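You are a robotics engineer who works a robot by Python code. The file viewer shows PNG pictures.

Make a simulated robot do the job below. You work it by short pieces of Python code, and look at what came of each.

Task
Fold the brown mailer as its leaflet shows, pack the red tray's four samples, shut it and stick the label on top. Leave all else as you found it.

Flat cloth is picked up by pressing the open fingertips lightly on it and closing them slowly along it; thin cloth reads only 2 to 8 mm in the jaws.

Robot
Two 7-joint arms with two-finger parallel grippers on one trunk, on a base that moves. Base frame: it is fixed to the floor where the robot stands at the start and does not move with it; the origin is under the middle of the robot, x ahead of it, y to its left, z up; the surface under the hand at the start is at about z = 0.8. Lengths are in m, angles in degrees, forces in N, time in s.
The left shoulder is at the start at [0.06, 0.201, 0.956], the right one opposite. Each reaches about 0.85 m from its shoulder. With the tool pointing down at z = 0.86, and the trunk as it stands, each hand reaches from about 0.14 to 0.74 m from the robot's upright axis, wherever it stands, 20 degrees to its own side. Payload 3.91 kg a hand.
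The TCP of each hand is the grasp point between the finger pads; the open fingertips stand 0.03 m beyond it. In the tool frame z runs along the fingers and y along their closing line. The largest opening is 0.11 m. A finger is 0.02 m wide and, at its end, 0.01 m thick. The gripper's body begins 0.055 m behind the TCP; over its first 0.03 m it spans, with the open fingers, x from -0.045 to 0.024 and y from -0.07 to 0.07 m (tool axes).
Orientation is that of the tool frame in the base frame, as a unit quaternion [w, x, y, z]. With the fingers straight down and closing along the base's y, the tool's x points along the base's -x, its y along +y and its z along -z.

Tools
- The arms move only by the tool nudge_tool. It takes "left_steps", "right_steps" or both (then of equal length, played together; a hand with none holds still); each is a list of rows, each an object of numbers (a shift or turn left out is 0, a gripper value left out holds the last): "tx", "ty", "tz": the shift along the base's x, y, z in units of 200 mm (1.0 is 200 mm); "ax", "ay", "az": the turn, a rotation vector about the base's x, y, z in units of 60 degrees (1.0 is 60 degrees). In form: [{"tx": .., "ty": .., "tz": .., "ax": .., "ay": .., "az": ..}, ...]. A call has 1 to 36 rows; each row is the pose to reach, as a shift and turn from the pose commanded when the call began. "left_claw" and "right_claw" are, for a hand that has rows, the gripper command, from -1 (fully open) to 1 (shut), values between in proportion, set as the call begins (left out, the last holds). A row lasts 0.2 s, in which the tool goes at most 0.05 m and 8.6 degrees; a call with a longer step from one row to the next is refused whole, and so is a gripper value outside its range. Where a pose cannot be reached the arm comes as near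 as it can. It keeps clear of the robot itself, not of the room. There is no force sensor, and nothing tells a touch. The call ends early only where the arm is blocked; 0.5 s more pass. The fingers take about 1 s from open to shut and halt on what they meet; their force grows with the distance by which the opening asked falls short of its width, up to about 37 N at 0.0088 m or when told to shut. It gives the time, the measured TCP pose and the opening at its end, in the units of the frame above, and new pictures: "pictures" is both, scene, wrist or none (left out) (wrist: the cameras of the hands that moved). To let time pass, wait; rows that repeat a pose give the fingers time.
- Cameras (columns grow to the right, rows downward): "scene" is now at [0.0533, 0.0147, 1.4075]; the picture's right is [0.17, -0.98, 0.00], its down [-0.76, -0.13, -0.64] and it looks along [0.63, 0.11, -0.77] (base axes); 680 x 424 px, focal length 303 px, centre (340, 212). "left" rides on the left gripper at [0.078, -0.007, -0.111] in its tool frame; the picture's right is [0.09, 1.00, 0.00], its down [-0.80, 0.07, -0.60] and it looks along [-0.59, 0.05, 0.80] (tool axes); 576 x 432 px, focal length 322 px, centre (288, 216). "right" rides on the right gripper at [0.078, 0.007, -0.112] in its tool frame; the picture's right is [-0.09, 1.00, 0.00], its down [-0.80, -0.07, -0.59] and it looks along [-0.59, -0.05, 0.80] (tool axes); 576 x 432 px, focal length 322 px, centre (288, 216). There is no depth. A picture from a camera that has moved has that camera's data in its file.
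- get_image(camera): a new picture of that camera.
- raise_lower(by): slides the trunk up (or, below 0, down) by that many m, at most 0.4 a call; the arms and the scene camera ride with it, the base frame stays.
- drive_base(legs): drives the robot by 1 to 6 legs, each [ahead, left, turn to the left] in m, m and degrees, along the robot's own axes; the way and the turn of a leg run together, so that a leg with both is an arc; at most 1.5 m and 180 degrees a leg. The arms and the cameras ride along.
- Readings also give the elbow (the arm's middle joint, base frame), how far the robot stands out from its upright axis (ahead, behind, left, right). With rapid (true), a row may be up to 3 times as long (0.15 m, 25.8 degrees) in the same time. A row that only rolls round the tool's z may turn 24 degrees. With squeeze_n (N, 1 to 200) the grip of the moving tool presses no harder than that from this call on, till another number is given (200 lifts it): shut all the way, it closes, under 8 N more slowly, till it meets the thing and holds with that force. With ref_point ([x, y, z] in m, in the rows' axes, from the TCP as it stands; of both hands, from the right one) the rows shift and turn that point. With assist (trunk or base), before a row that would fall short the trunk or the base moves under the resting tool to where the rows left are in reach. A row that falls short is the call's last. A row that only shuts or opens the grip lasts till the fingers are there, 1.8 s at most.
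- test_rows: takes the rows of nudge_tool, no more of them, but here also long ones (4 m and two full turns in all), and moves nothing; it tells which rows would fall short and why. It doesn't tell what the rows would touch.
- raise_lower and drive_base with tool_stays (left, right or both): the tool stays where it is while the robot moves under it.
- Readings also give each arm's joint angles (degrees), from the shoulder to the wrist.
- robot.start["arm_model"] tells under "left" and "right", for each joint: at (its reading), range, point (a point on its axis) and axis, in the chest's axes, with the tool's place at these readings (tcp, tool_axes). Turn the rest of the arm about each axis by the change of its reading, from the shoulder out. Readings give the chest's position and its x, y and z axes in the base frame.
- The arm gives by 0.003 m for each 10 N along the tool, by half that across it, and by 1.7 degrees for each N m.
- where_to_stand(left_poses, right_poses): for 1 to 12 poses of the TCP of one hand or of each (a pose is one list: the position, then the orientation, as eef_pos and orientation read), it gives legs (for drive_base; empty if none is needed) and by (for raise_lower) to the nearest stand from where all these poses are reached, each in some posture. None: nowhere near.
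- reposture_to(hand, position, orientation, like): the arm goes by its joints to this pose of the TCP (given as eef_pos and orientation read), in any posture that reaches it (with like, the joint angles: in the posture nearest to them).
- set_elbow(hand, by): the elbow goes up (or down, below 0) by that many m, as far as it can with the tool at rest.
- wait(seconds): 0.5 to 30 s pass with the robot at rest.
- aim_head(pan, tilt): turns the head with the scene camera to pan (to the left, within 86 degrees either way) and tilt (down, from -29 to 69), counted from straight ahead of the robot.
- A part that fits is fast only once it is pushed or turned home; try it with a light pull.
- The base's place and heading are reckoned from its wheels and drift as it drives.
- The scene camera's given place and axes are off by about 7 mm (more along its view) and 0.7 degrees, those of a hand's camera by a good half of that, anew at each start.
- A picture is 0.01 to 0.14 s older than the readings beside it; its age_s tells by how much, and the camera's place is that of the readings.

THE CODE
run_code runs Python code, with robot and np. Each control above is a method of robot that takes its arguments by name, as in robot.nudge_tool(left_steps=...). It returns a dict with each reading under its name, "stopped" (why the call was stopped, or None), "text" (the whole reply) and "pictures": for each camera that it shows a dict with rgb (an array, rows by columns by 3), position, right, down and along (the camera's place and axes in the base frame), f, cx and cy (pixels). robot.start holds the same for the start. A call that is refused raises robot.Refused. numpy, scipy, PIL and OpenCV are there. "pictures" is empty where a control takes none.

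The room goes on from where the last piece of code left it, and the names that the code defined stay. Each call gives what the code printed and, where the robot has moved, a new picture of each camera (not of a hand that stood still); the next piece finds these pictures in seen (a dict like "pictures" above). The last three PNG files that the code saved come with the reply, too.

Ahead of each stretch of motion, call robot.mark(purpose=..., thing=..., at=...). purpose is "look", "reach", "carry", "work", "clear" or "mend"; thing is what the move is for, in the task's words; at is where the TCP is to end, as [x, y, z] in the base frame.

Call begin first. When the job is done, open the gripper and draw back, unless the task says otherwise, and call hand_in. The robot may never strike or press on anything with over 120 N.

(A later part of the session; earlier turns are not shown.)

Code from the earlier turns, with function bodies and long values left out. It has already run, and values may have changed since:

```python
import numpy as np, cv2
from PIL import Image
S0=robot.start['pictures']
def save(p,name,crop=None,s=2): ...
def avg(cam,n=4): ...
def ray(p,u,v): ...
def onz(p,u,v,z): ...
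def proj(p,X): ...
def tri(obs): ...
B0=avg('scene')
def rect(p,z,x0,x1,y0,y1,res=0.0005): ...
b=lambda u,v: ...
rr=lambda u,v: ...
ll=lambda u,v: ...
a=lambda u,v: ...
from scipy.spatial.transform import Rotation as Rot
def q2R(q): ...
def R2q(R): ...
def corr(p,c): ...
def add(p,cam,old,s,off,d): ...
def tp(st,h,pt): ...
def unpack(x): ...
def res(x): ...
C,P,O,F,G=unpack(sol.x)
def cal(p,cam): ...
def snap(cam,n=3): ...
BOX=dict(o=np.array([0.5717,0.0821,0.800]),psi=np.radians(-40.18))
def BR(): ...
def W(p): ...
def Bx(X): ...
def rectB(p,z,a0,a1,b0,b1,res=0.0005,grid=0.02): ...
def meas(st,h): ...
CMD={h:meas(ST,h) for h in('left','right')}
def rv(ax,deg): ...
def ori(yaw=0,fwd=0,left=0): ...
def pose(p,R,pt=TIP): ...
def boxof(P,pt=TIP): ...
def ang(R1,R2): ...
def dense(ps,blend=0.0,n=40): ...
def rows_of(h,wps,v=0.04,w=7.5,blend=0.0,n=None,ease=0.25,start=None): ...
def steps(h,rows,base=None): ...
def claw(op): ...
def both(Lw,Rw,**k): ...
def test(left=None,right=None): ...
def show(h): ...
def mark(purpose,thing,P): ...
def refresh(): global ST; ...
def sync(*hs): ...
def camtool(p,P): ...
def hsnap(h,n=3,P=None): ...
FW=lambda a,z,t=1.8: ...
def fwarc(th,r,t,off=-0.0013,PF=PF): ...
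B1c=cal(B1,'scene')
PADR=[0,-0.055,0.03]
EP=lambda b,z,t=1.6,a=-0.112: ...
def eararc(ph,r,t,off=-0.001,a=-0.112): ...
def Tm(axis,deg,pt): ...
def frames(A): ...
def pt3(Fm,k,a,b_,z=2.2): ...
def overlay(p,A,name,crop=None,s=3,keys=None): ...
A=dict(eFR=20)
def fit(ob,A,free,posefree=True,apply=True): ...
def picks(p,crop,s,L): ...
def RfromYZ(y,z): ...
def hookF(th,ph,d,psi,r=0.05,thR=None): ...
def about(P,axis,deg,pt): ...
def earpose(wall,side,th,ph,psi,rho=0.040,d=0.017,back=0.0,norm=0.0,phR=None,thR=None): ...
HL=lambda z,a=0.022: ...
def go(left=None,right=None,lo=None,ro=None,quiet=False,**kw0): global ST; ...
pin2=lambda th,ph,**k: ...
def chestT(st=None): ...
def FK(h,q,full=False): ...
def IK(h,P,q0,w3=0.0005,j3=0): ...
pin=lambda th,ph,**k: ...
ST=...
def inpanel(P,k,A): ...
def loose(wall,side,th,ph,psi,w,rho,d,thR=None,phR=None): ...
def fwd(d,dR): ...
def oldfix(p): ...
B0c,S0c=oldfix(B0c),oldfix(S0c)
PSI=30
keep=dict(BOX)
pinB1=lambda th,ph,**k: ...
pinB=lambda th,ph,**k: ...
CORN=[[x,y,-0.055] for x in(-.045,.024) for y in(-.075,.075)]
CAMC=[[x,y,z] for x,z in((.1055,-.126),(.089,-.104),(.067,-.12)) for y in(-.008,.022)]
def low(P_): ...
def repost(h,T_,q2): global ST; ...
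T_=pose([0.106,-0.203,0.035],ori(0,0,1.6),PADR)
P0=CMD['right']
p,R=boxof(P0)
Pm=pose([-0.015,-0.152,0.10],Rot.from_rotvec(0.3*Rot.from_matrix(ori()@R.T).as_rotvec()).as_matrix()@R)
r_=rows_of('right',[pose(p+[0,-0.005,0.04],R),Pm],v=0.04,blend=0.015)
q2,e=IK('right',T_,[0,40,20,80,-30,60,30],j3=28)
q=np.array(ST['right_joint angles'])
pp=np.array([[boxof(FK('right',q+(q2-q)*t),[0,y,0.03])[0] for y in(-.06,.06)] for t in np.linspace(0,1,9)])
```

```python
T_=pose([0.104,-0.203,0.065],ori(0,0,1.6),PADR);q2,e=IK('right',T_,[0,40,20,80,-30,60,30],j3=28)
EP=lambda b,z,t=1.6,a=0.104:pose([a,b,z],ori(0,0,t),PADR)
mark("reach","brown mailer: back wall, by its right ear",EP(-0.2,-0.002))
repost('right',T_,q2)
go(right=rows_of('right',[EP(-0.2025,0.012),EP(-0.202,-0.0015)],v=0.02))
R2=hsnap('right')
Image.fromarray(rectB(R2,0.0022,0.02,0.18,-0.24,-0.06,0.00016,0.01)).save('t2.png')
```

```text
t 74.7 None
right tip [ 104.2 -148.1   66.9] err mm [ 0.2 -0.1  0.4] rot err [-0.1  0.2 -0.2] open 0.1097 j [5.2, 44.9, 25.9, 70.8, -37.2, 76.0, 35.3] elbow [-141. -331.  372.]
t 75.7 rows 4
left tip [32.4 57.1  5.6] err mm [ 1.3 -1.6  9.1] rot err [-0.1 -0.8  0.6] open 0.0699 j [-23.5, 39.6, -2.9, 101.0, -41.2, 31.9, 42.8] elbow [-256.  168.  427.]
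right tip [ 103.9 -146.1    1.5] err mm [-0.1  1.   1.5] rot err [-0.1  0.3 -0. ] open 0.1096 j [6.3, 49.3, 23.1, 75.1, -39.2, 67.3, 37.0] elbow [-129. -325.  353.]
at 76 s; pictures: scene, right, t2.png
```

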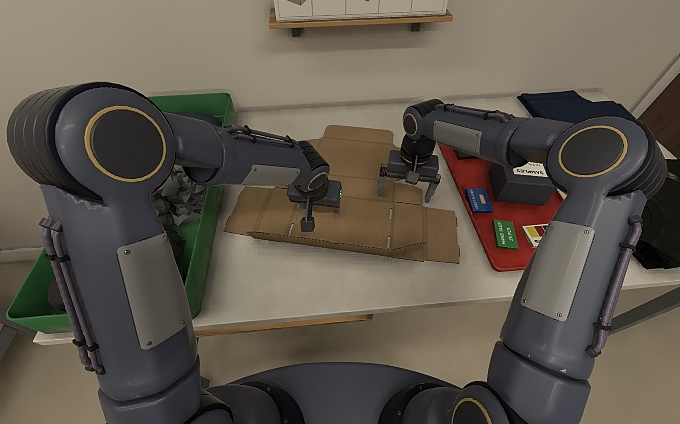

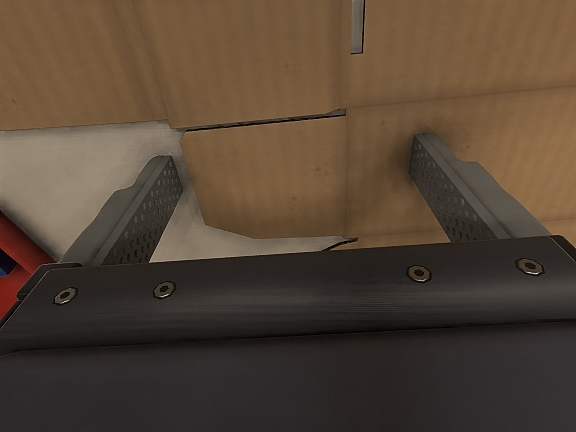

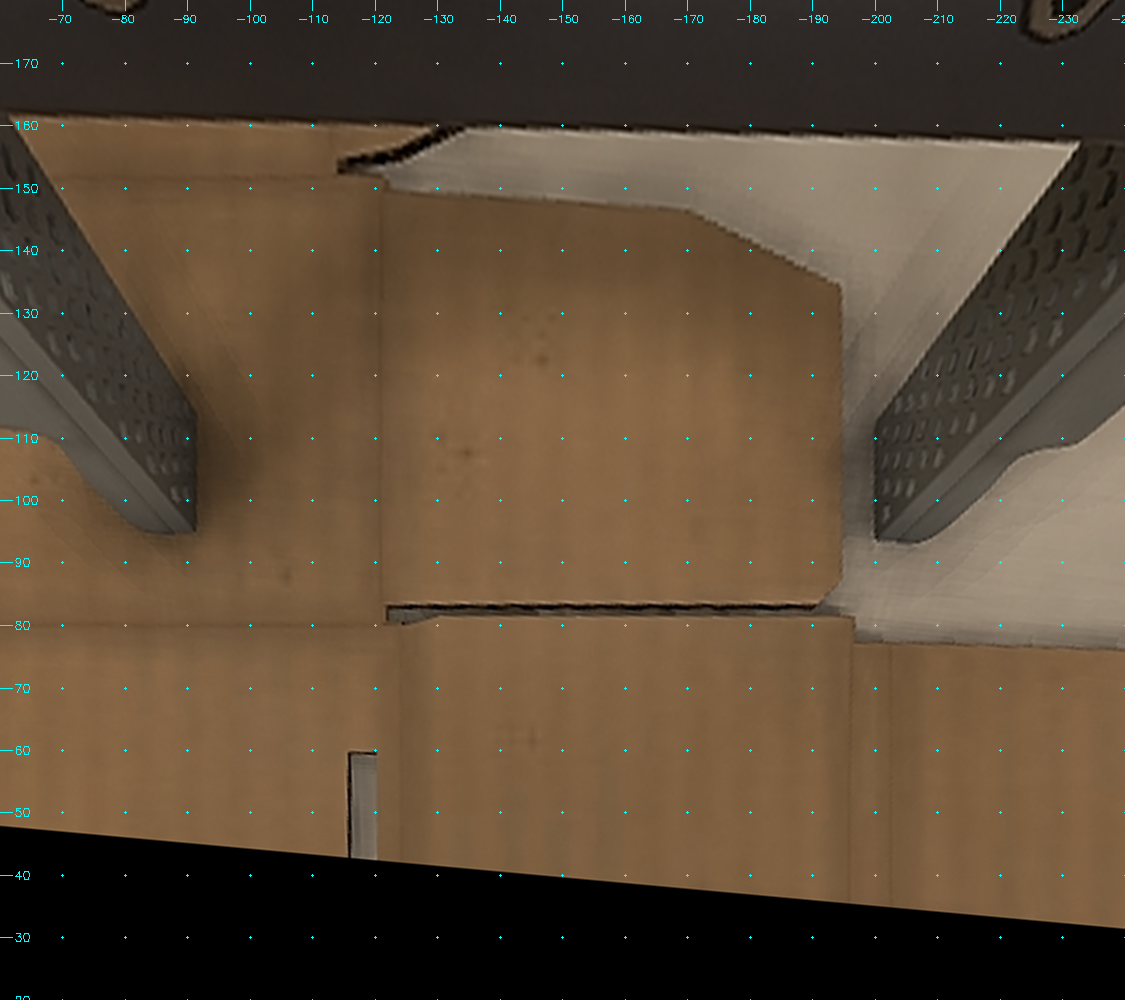

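```python
BOX['o']=W([0.001,-0.001,0])
EP=lambda b,z,t=1.6,a=0.103:pose([a,b,z],ori(0,0,t),PADR)
rows=[EP(-0.196,-0.002),EP(-0.192,-0.002),EP(-0.1913,-0.001),EP(-0.1908,0.002),EP(-0.190,0.007)]
rows+=[eararc(ph,r,t,a=0.103) for ph,r,t in[(12,0.0703,4),(21,0.0707,8),(31,0.071,12),(42,0.071,17),(53,0.071,21),(64,0.071,25),(73,0.071,29),(79,0.071,31)]]
mark("work","brown mailer: back wall, by its right ear",rows[-1])
go(right=rows)
R2=hsnap('right');A.update(eBR=79);overlay(R2,A,'r0.png',(60,0,520,270),3,keys=['B','eBR','base'])
```

```text
t 78.7 rows 13
left tip [31.4 58.2  5.6] err mm [ 1.3 -1.5  9.1] rot err [ 0.1 -0.8  0.6] open 0.0699 j [-23.4, 39.8, -2.9, 100.9, -41.2, 31.8, 42.8] elbow [-257.  169.  427.]
right tip [102.1 -89.4 101.1] err mm [-0.9 -2.1  2.1] rot err [-0.9 -0.1 -0.2] open 0.1094 j [18.5, 44.0, 39.4, 73.6, -19.4, 64.3, 26.3] elbow [-153. -383.  359.]
at 79 s; pictures: scene, right, r0.png
```

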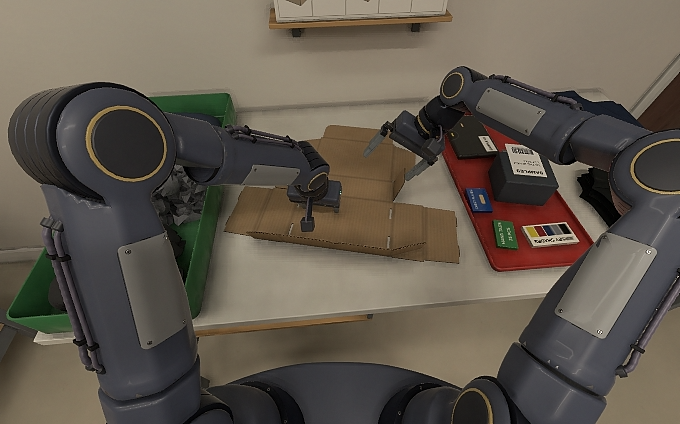

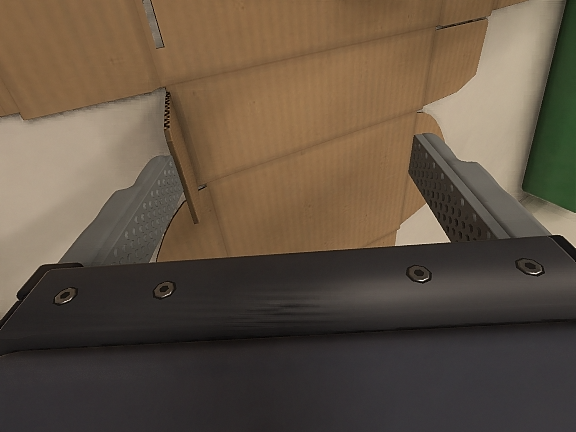

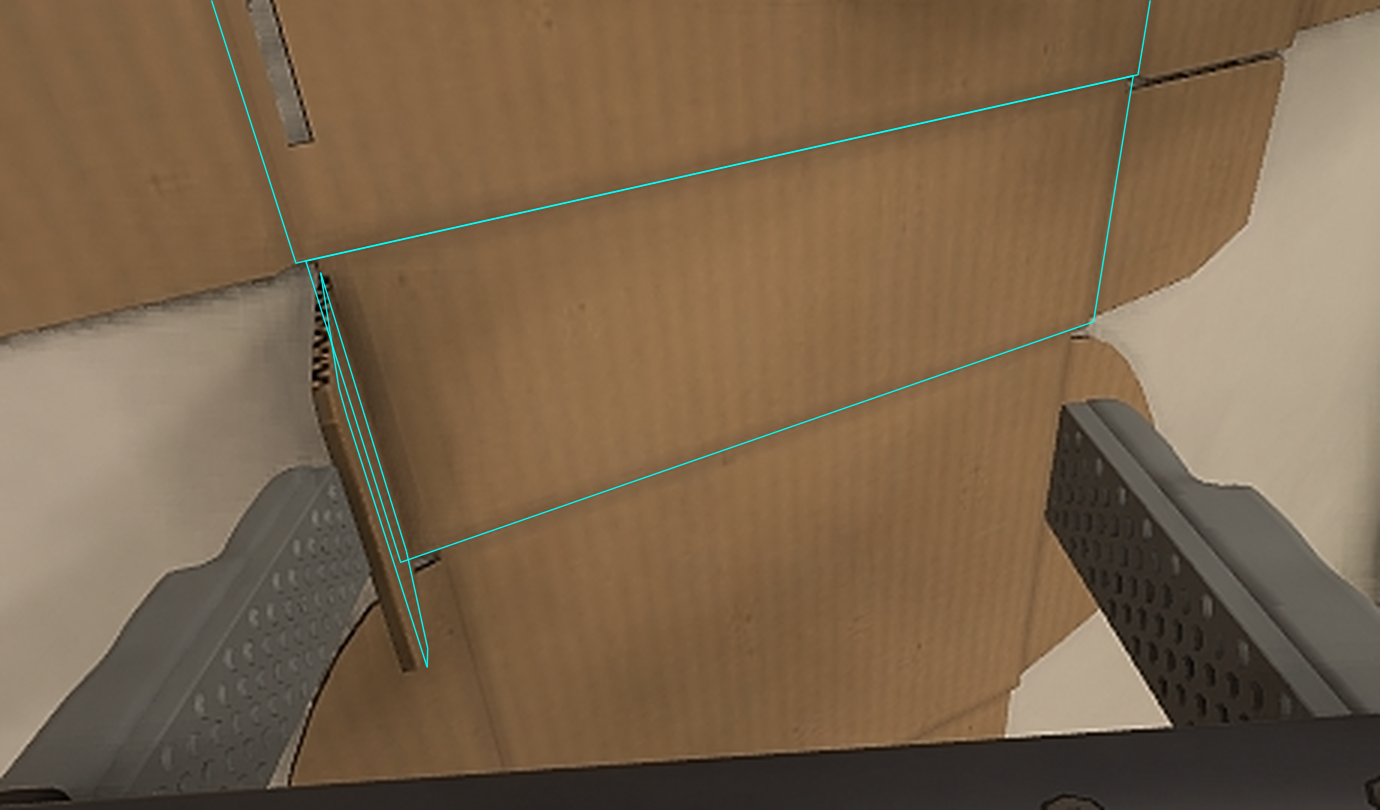

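```python
wps=[eararc(78,0.083,32,a=0.104),pose([0.12,-0.145,0.108],ori(0,-8,38)),pinB1(0,45,back=0.07),pinB1(0,45,back=0.045)]
r_=rows_of('right',wps,v=0.025,w=7,blend=0.006);print(len(r_));test(right=r_)
mark("reach","brown mailer: back wall, by its right ear",pinB1(0,45))
go(right=r_,ro=0.03)
R2=hsnap('right');A.update(eBR=44);overlay(R2,A,'r0.png',(60,0,520,270),3.5,keys=['B','eBR','base'])
```

```text
8
every row is in reach
t 80.7 rows 8
left tip [31.5 58.1  5.6] err mm [ 1.4 -1.6  9.1] rot err [ 0.1 -0.8  0.6] open 0.0699 j [-23.4, 39.6, -2.8, 101.0, -41.2, 31.9, 42.8] elbow [-262.  174.  428.]
right tip [ 133.4 -169.7   50.8] err mm [-1.  -0.2 -0. ] rot err [0.  0.1 0.3] open 0.0295 j [24.5, 66.4, 42.7, 39.0, -12.4, 97.8, 3.9] elbow [ -91. -389.  239.]
at 81 s; pictures: scene, right, r0.png
```

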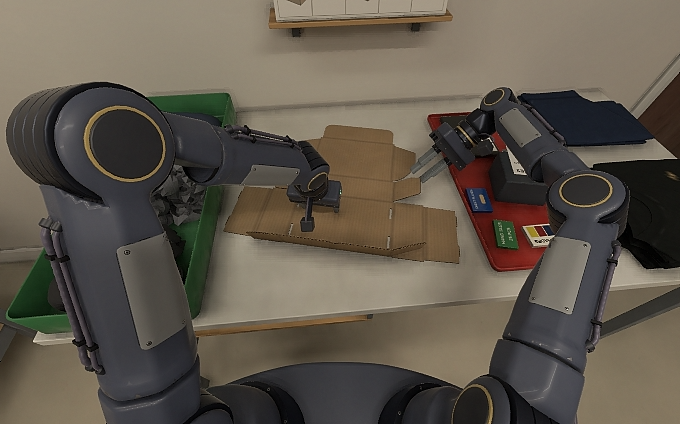

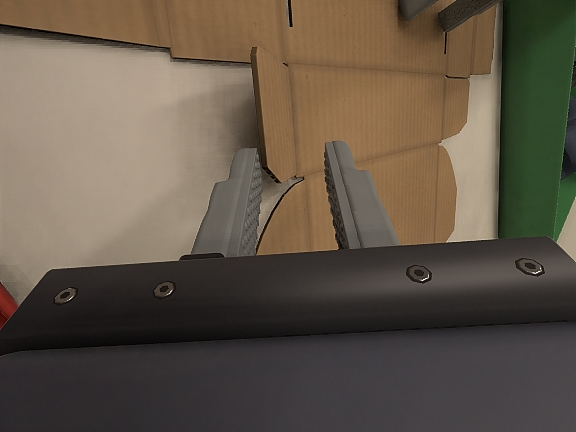

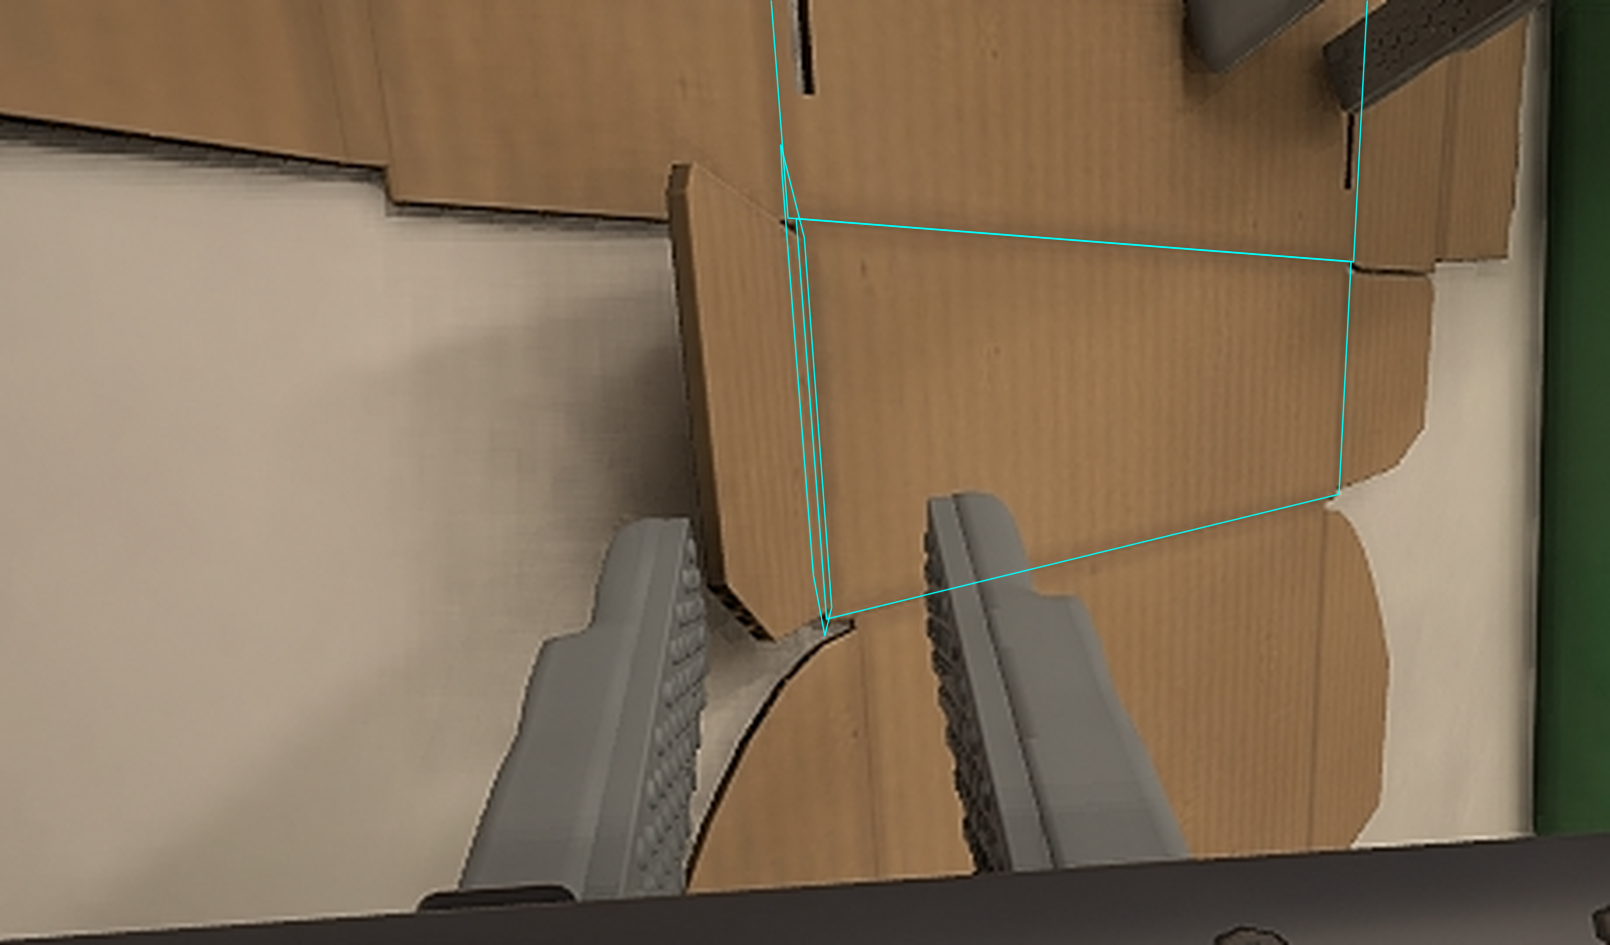

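```python
ob=picks(R2,(60,0),3.5,[('eBR',(133,-194,1.1),(715,588)),('eBR',(145.5,-169.5,2.2),(776,640)),('eBR',(85.5,-194,1.1),(678,190)),('base',(58,-116.5),(805,94)),('base',(58,118),(1348,188)),('B',(133,194),(1423,431)),('base',(80,-196),(391,200))])
fit(ob,A,['eBR'])
r_=rows_of('right',[pinB1(0,45,back=0.036,norm=-0.003),pinB1(0,48)],v=0.014,blend=0.005)
mark("reach","brown mailer: back wall, by its right ear",r_[-1])
go(right=r_,ro=0.02,quiet=True)
go(right=[CMD['right']],ro=0.0,squeeze_n=25)
r2=rows_of('right',[pinB1(th,48) for th in range(4,75,5)],v=0.02,w=7);test(right=r2)
R2=hsnap('right');A.update(eBR=48);overlay(R2,A,'r0.png',(60,0,520,270),3.5,keys=['B','eBR','base'])
```

```text
shift a,b mm, turn [ 0.89 -0.36 -0.07] {'eBR': np.float64(35.3)} res [ 0.6 -0.4 -0.6  0.9 -0.3 -0.3 -0.6 -0.1  0.5  0.9 -0.3 -1.   0.5  0. ]
t 83.7 rows 1
left tip [30.5 58.5  5.6] err mm [ 1.4 -1.6  9.1] rot err [ 0.1 -0.8  0.6] open 0.0699 j [-23.4, 39.6, -2.8, 101.0, -41.2, 31.9, 42.8] elbow [-259.  171.  429.]
right tip [ 119.6 -138.2   22.4] err mm [0.6 0.3 0.5] rot err [ 0.6 -0.1 -0.1] open 0.0022 j [24.3, 65.6, 41.2, 48.2, -13.1, 89.0, 6.2] elbow [ -93. -387.  244.]
every row is in reach
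at 84 s; pictures: scene, right, r0.png
```

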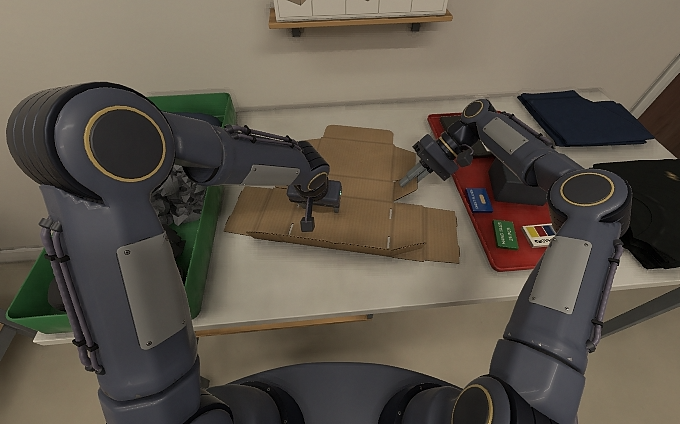

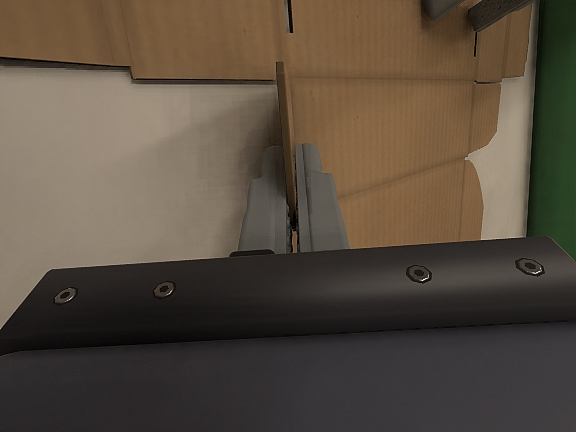

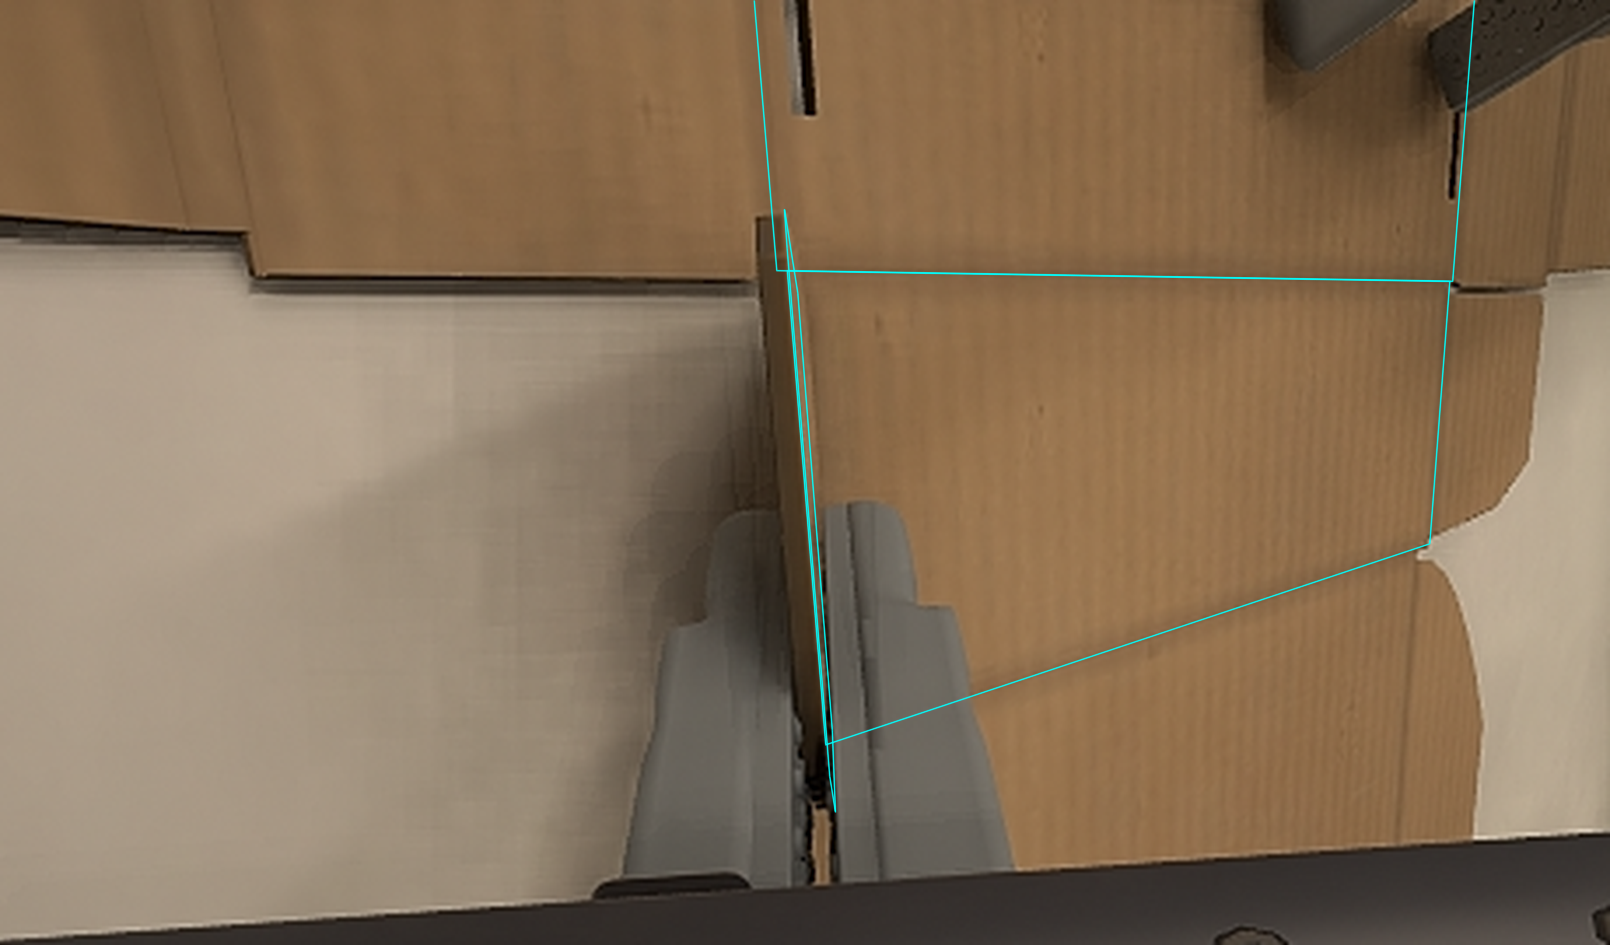

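```python
q=np.array(ST['right_joint angles'])
for path in ([(20,48),(40,48),(55,48),(65,48),(72,48)],[(20,47),(40,43),(55,38),(63,35),(68,33)]):
    q2=q
    for th,ph in path:
        T_=pinB1(th,ph);q2,e=IK('right',T_,q2,j3=41);print(th,ph,q2.round(0),low(T_),(Bx(T_[0]+T_[1]@np.array([.1,0.007,-.125]))*1000).round())
```

```text
20 48 [ 30.  52.  41.  71. -13.  65.  -3.] (np.float64(0.051), np.float64(0.126)) [  24. -254.  150.]
40 48 [ 35.  41.  41.  92. -11.  39. -15.] (np.float64(0.059), np.float64(0.103)) [ -24. -254.  122.]
55 48 [ 39.  36.  41. 105.  -3.  20. -31.] (np.float64(0.06), np.float64(0.078)) [ -52. -254.   92.]
65 48 [ 42.  34.  41. 113.  26.   8. -67.] (np.float64(0.059), np.float64(0.059)) [ -66. -254.   67.]
72 48 [ 44.  35.  41. 118. -72.  -7.  26.] (np.float64(0.056), np.float64(0.042)) [ -73. -254.   49.]
20 47 [ 30.  53.  41.  71. -12.  65.  -4.] (np.float64(0.049), np.float64(0.123)) [  24. -256.  148.]
40 43 [ 37.  43.  41.  90.  -4.  42. -24.] (np.float64(0.05), np.float64(0.094)) [ -16. -267.  113.]
55 38 [ 42.  40.  41.  99.  11.  30. -52.] (np.float64(0.046), np.float64(0.064)) [ -31. -279.   77.]
63 35 [ 45.  40.  41. 103.  24.  27. -73.] (np.float64(0.045), np.float64(0.048)) [ -33. -286.   57.]
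68 33 [ 47.  41.  41. 104.  32.  26. -86.] (np.float64(0.044), np.float64(0.036)) [ -32. -290.   45.]
at 84 s; pictures: none, as the robot has not moved
```

```python
r2=rows_of('right',[pinB1(th,ph) for th,ph in[(7,48),(14,48),(20,47),(27,46),(34,45),(40,43),(48,41),(55,38),(61,36),(66,34)]],v=0.02,w=7)
mark("work","brown mailer: back wall",r2[-1])
go(right=r2)
R2=hsnap('right');A.update(B=66,eBR=34);overlay(R2,A,'r0.png',(0,0,576,270),3,keys=['B','eBR','base','lid'])
B2=snap('scene');overlay(B2,A,'b1.png',(215,60,495,300),5)
```

```text
t 86.4 rows 12
left tip [30.1 57.8  5.6] err mm [ 1.  -2.2  9.1] rot err [ 0.  -0.8 -0. ] open 0.07 j [-23.1, 39.4, -2.3, 100.9, -40.9, 32.3, 41.9] elbow [-260.  172.  431.]
right tip [  81.  -144.1   45.2] err mm [-0.  -1.1  1.1] rot err [ 0.6  0.7 -0.1] open 0.0025 j [60.2, 54.1, 66.2, 103.8, -23.9, 26.0, -36.6] elbow [-214. -534.  256.]
at 86 s; pictures: scene, right, r0.png, b1.png
```

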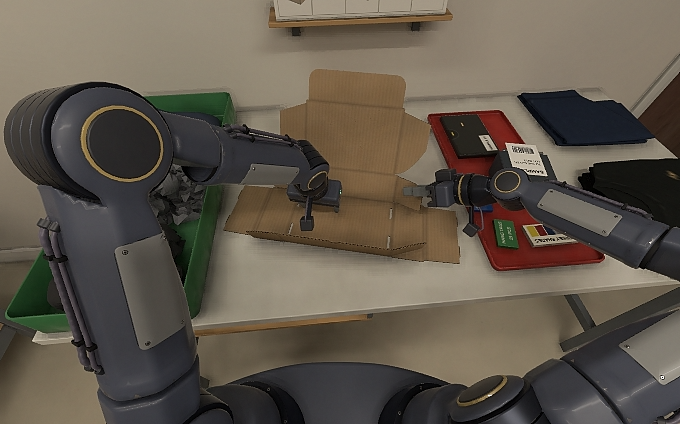

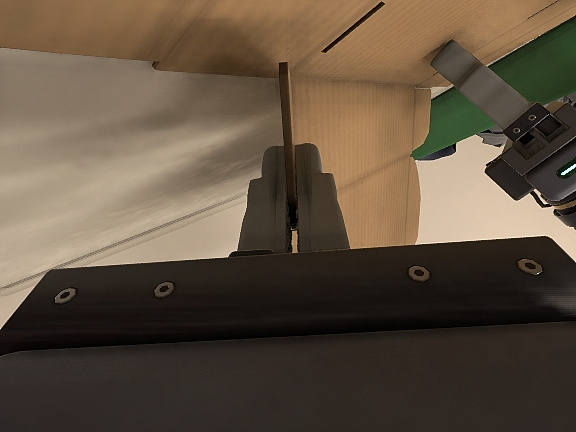

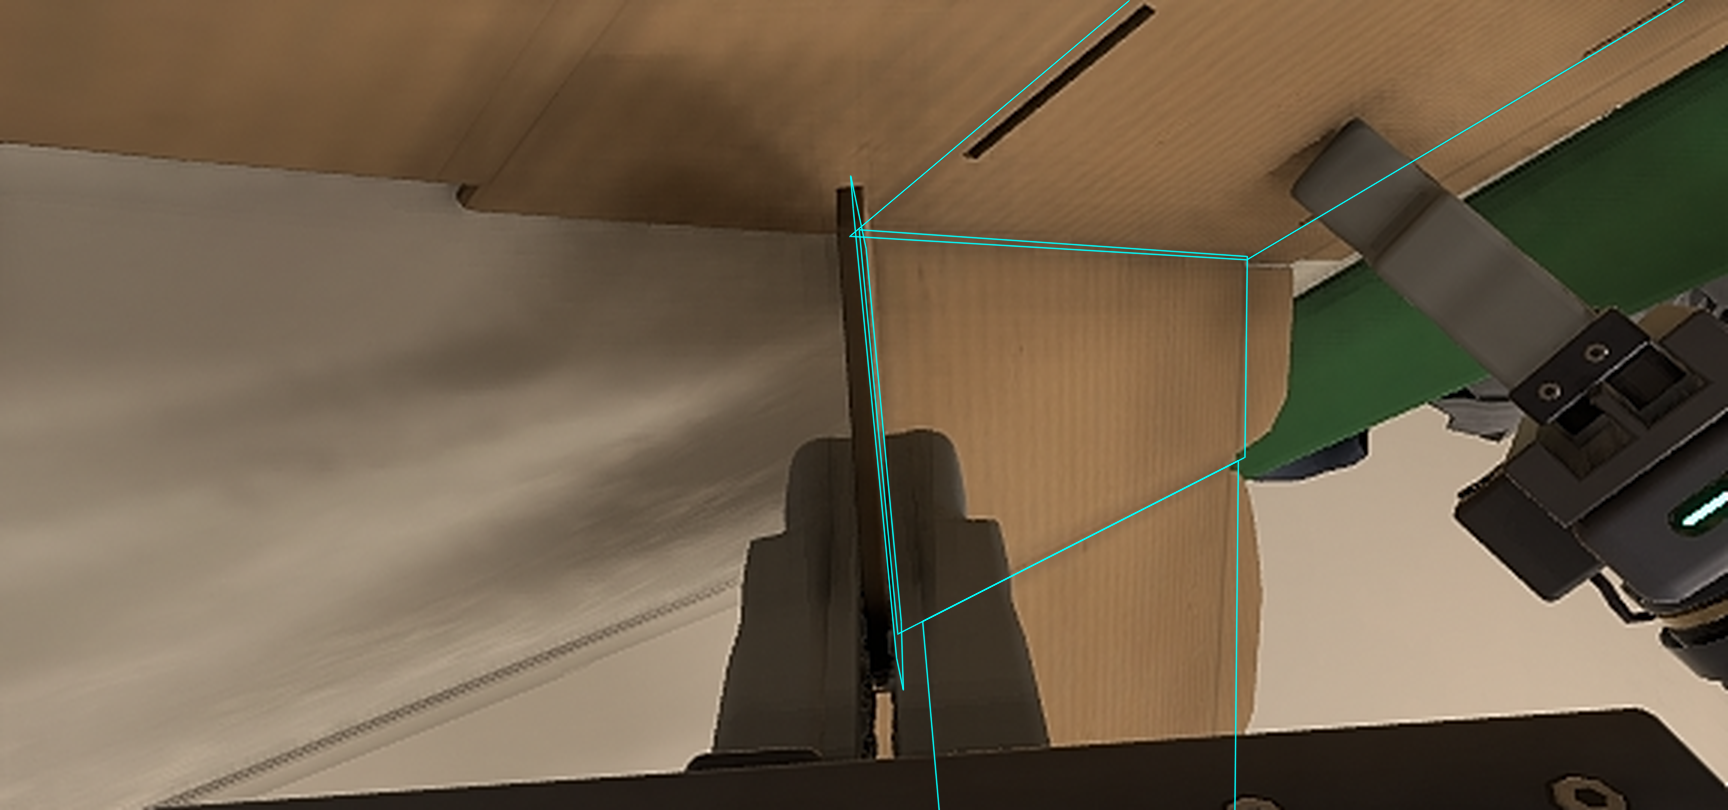

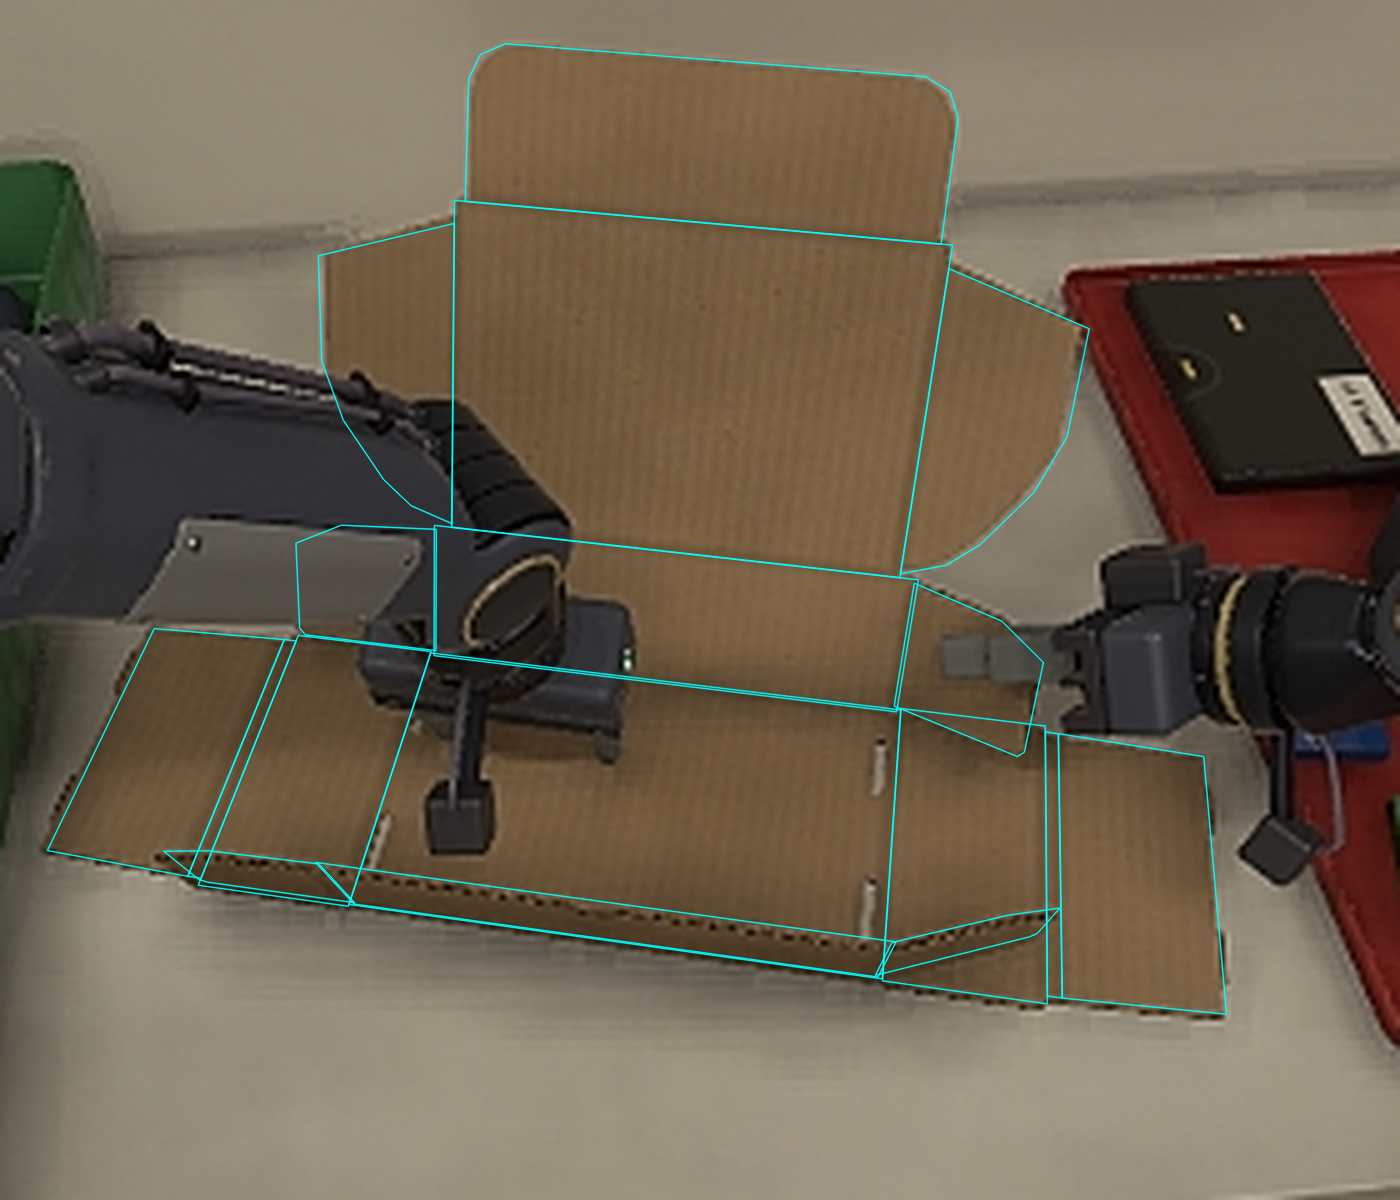

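```python
wps=[earpose('B','R',th,ph,ps,rho=0.041,d=0.029) for th,ph,ps in[(55,35,25),(42,36,32),(32,36,38),(25,36,42)]]
r_=rows_of('right',wps,v=0.02,w=7.5,blend=0.003);print(len(r_));test(right=r_)
mark("reach","brown mailer: back wall, by its right ear",r_[-1])
go(right=r_,ro=0.024,squeeze_n=200)
R2=hsnap('right');A.update(B=25,eBR=36);overlay(R2,A,'r0.png',(60,0,520,270),3.5,keys=['B','eBR','base','lid'])
B2=snap('scene');overlay(B2,A,'b1.png',(215,60,495,300),5)
```

```text
9
every row is in reach
t 88.5 rows 9
left tip [30.1 57.8  5.5] err mm [ 1.  -2.3  9.1] rot err [ 0.  -0.7 -0.1] open 0.07 j [-23.2, 39.5, -2.5, 101.1, -41.1, 32.0, 42.2] elbow [-260.  172.  429.]
right tip [ 107.2 -142.7   33.5] err mm [-1.8  0.5 -0.4] rot err [ 0.3 -0.2  0. ] open 0.0244 j [24.0, 67.8, 46.5, 44.2, -17.8, 97.0, -13.5] elbow [ -88. -380.  232.]
at 89 s; pictures: scene, right, r0.png, b1.png
```

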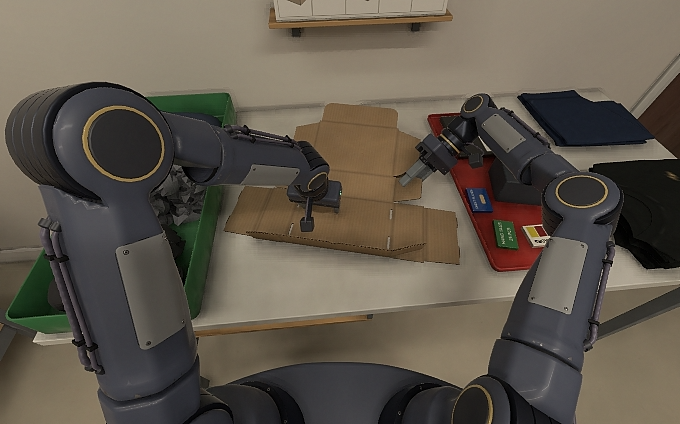

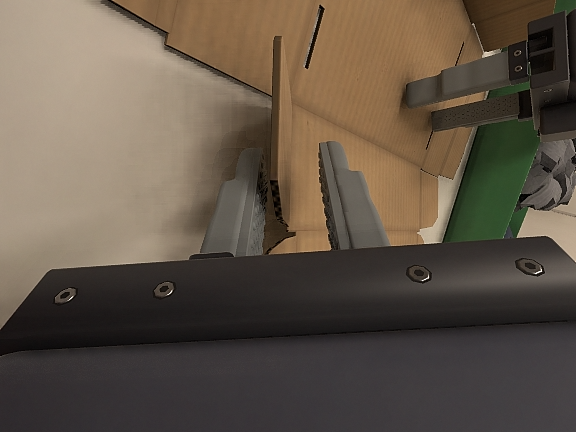

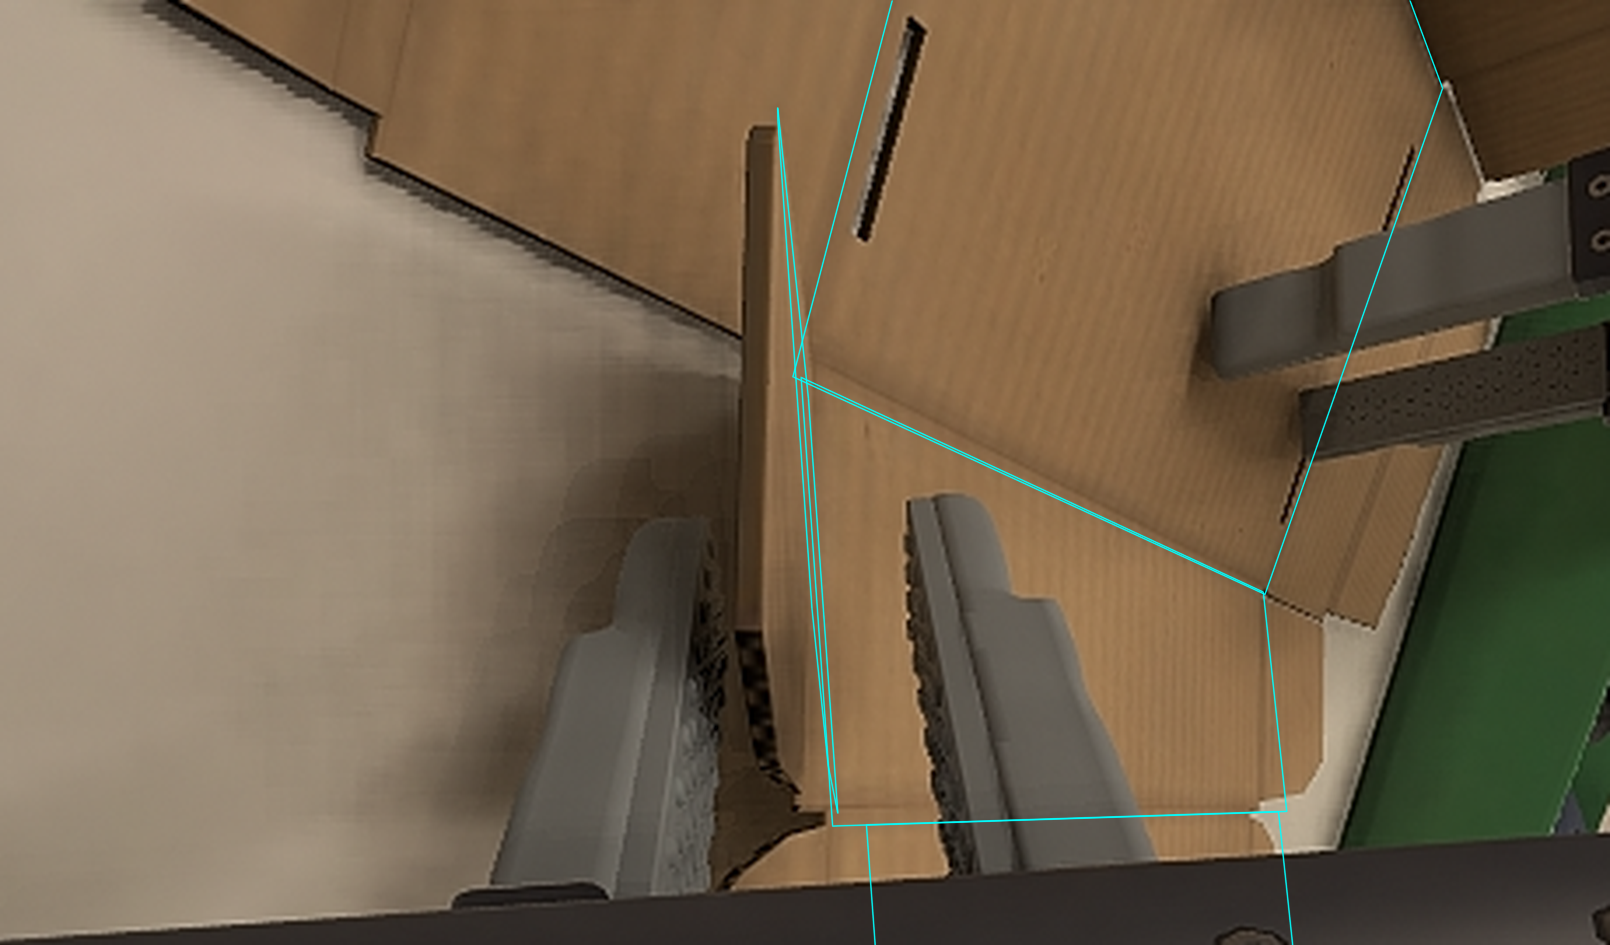

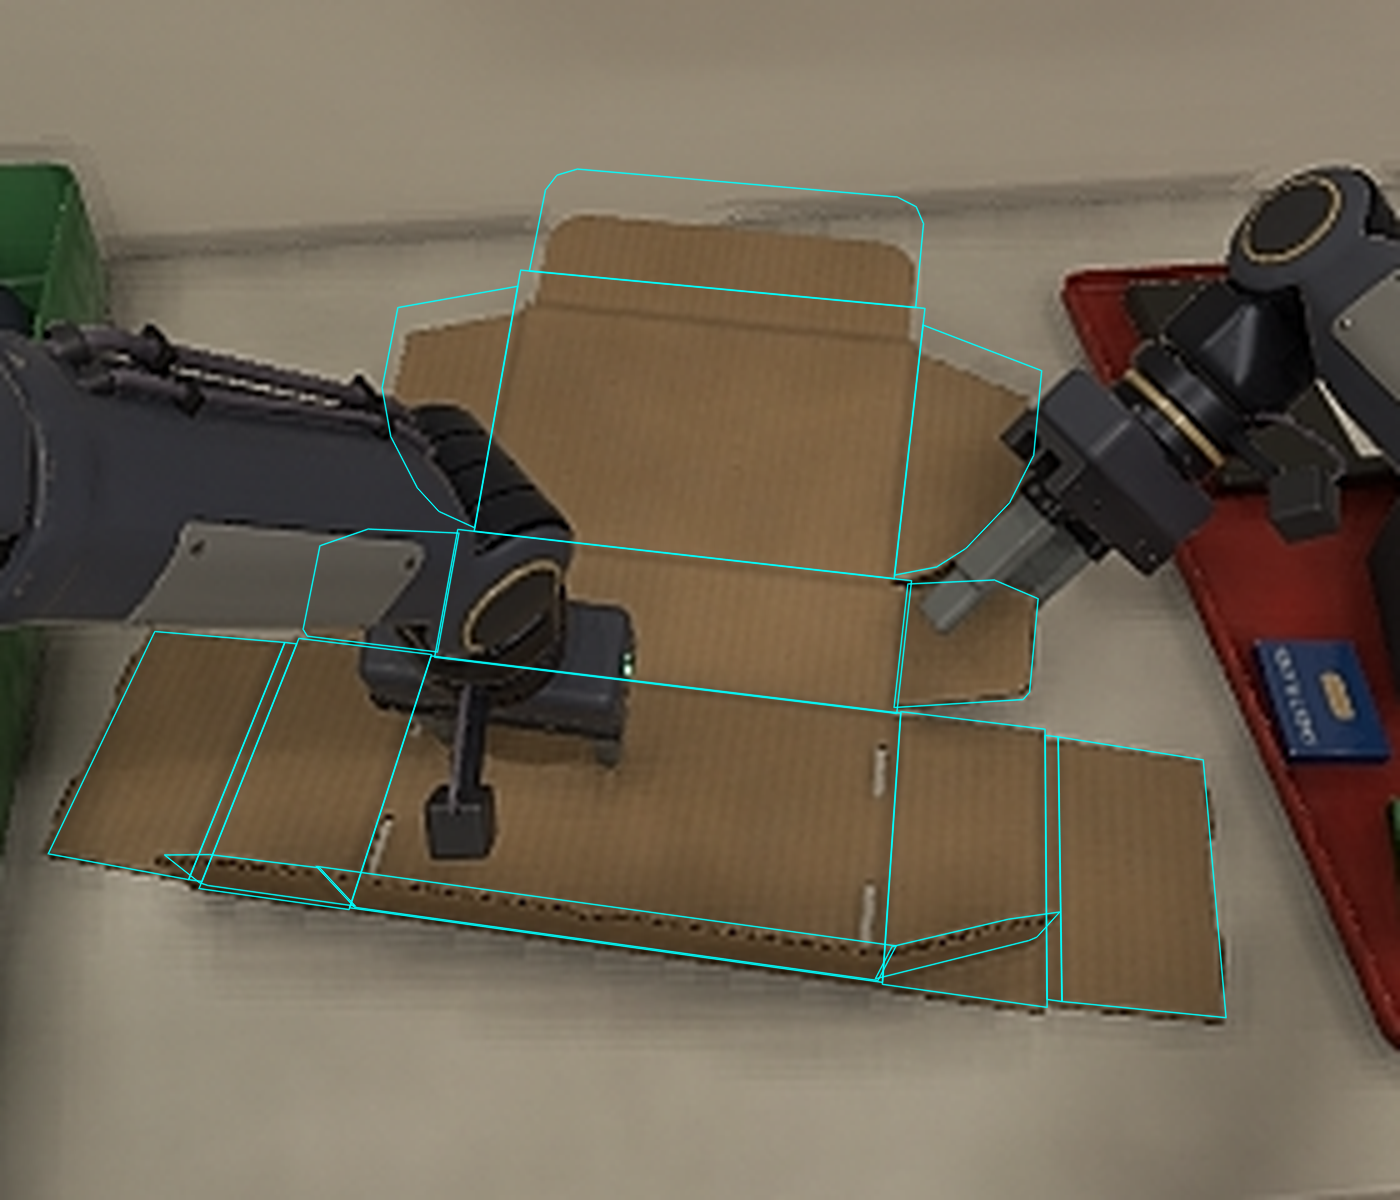

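```python
ob=picks(R2,(60,0),3.5,[('eBR',(133,-194,1.1),(749,630)),('eBR',(85.5,-194,1.1),(761,142)),('B',(151,-121,2.2),(800,808)),('base',(58,-116.5),(862,237)),('base',(25.5,-116.5),(916,24)),('base',(58,118),(1284,522)),('base',(80,-196),(371,153))])
obS=picks(B2,(215,60),5,[('IL',(-72.6,273),(48,856)),('IR',(-72.6,-273),(1224,1020)),('IR',(72.6,-273),(1202,763)),('base',(41.7,-116.5),(880,771)),('lid',(307,112),(527,303)),('lid',(307,-112),(917,341)),('fL',(277,177),(406,334)),('eFL',(-133,194),(157,859))])
A.update(B=18);fit(ob+obS,A,['B','eBR','lid','F'])
HW=lambda z,b=0.245,a=0.0:pose([a,b,z],ori(-90,0,0))
Lw=[HL(0.02),pose([0.012,0.15,0.035],ori(-25,12)),pose([0.0,0.225,0.035],ori(-70,3)),HW(0.02),HW(-0.008)]
l=rows_of('left',Lw,v=0.035,w=8,blend=0.012);print(len(l))
th0,ph0=A['B'],A['eBR']
r_=rows_of('right',[pinB(th0,ph0)],n=3);test(l,r_+[r_[-1]]*(len(l)-3))
r2=rows_of('right',[pinB(th,ph) for th,ph in[(28,ph0),(38,ph0-2),(48,29),(58,24),(68,17),(78,9),(87,1),(95,-1),(105,-1),(113,0),(120,0)]],v=0.02,w=7,start=r_[-1]);test(right=r_+r2)
```

```text
shift a,b mm, turn [-2.5   0.61 -0.29] {'B': np.float64(18.7), 'eBR': np.float64(35.1), 'lid': np.float64(-1.8), 'F': np.float64(70.0)} res [ 0.2  0.8 -0.2 -1.3 -0.7  0.2 -0.7 -0.   0.6 -0.8  0.1  0.2  1.   1.3 -0.6 -0.2 -0.   0.9  0.2  0.5  0.4  0.4  0.1 -0.1  0.4  0.1  0.2  0.   0.5  0.1]
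16
every row is in reach
every row is in reach
at 89 s; pictures: scene
```

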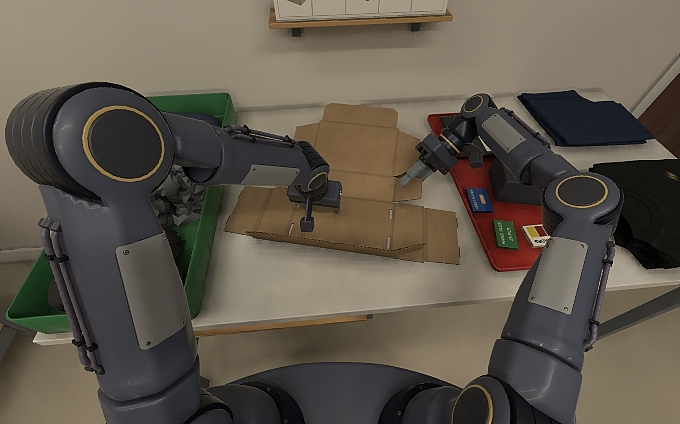

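```python
mark("reach","brown mailer: left wing and back wall's right ear",r_[-1])
go(l,r_,lo=0.11)
go(right=[CMD['right']],ro=0.0,squeeze_n=25)
R2=hsnap('right');overlay(R2,A,'r0.png',(60,0,520,270),3.5,keys=['B','eBR','base','lid'])
test(right=r2)
```

```text
t 92.2 rows 16
left tip [  1.6 244.9   2.7] err mm [ 1.6 -0.1 10.7] rot err [-0.2  0.1  0. ] open 0.1099 j [15.2, 39.4, 20.6, 86.5, -37.6, 62.2, -78.0] elbow [-272.  303.  385.]
right tip [ 112.2 -144.9   30.9] err mm [-0.1 -0.6  0.3] rot err [ 0.1 -0.   0.1] open 0.0244 j [21.9, 72.1, 45.7, 36.0, -16.0, 104.5, -11.8] elbow [ -73. -369.  211.]
t 93.7 rows 1
left tip [  1.7 245.    2.7] err mm [ 1.7  0.  10.7] rot err [-0.1  0.   0. ] open 0.1099 j [15.2, 39.4, 20.6, 86.5, -37.6, 62.2, -77.9] elbow [-272.  303.  385.]
right tip [ 112.3 -144.8   30.7] err mm [ 0.  -0.5  0.1] rot err [-0.   0.1 -0.1] open 0.0025 j [21.8, 72.2, 45.6, 35.7, -15.9, 104.7, -11.5] elbow [ -72. -365.  213.]
every row is in reach
at 94 s; pictures: scene, right, left, r0.png
```

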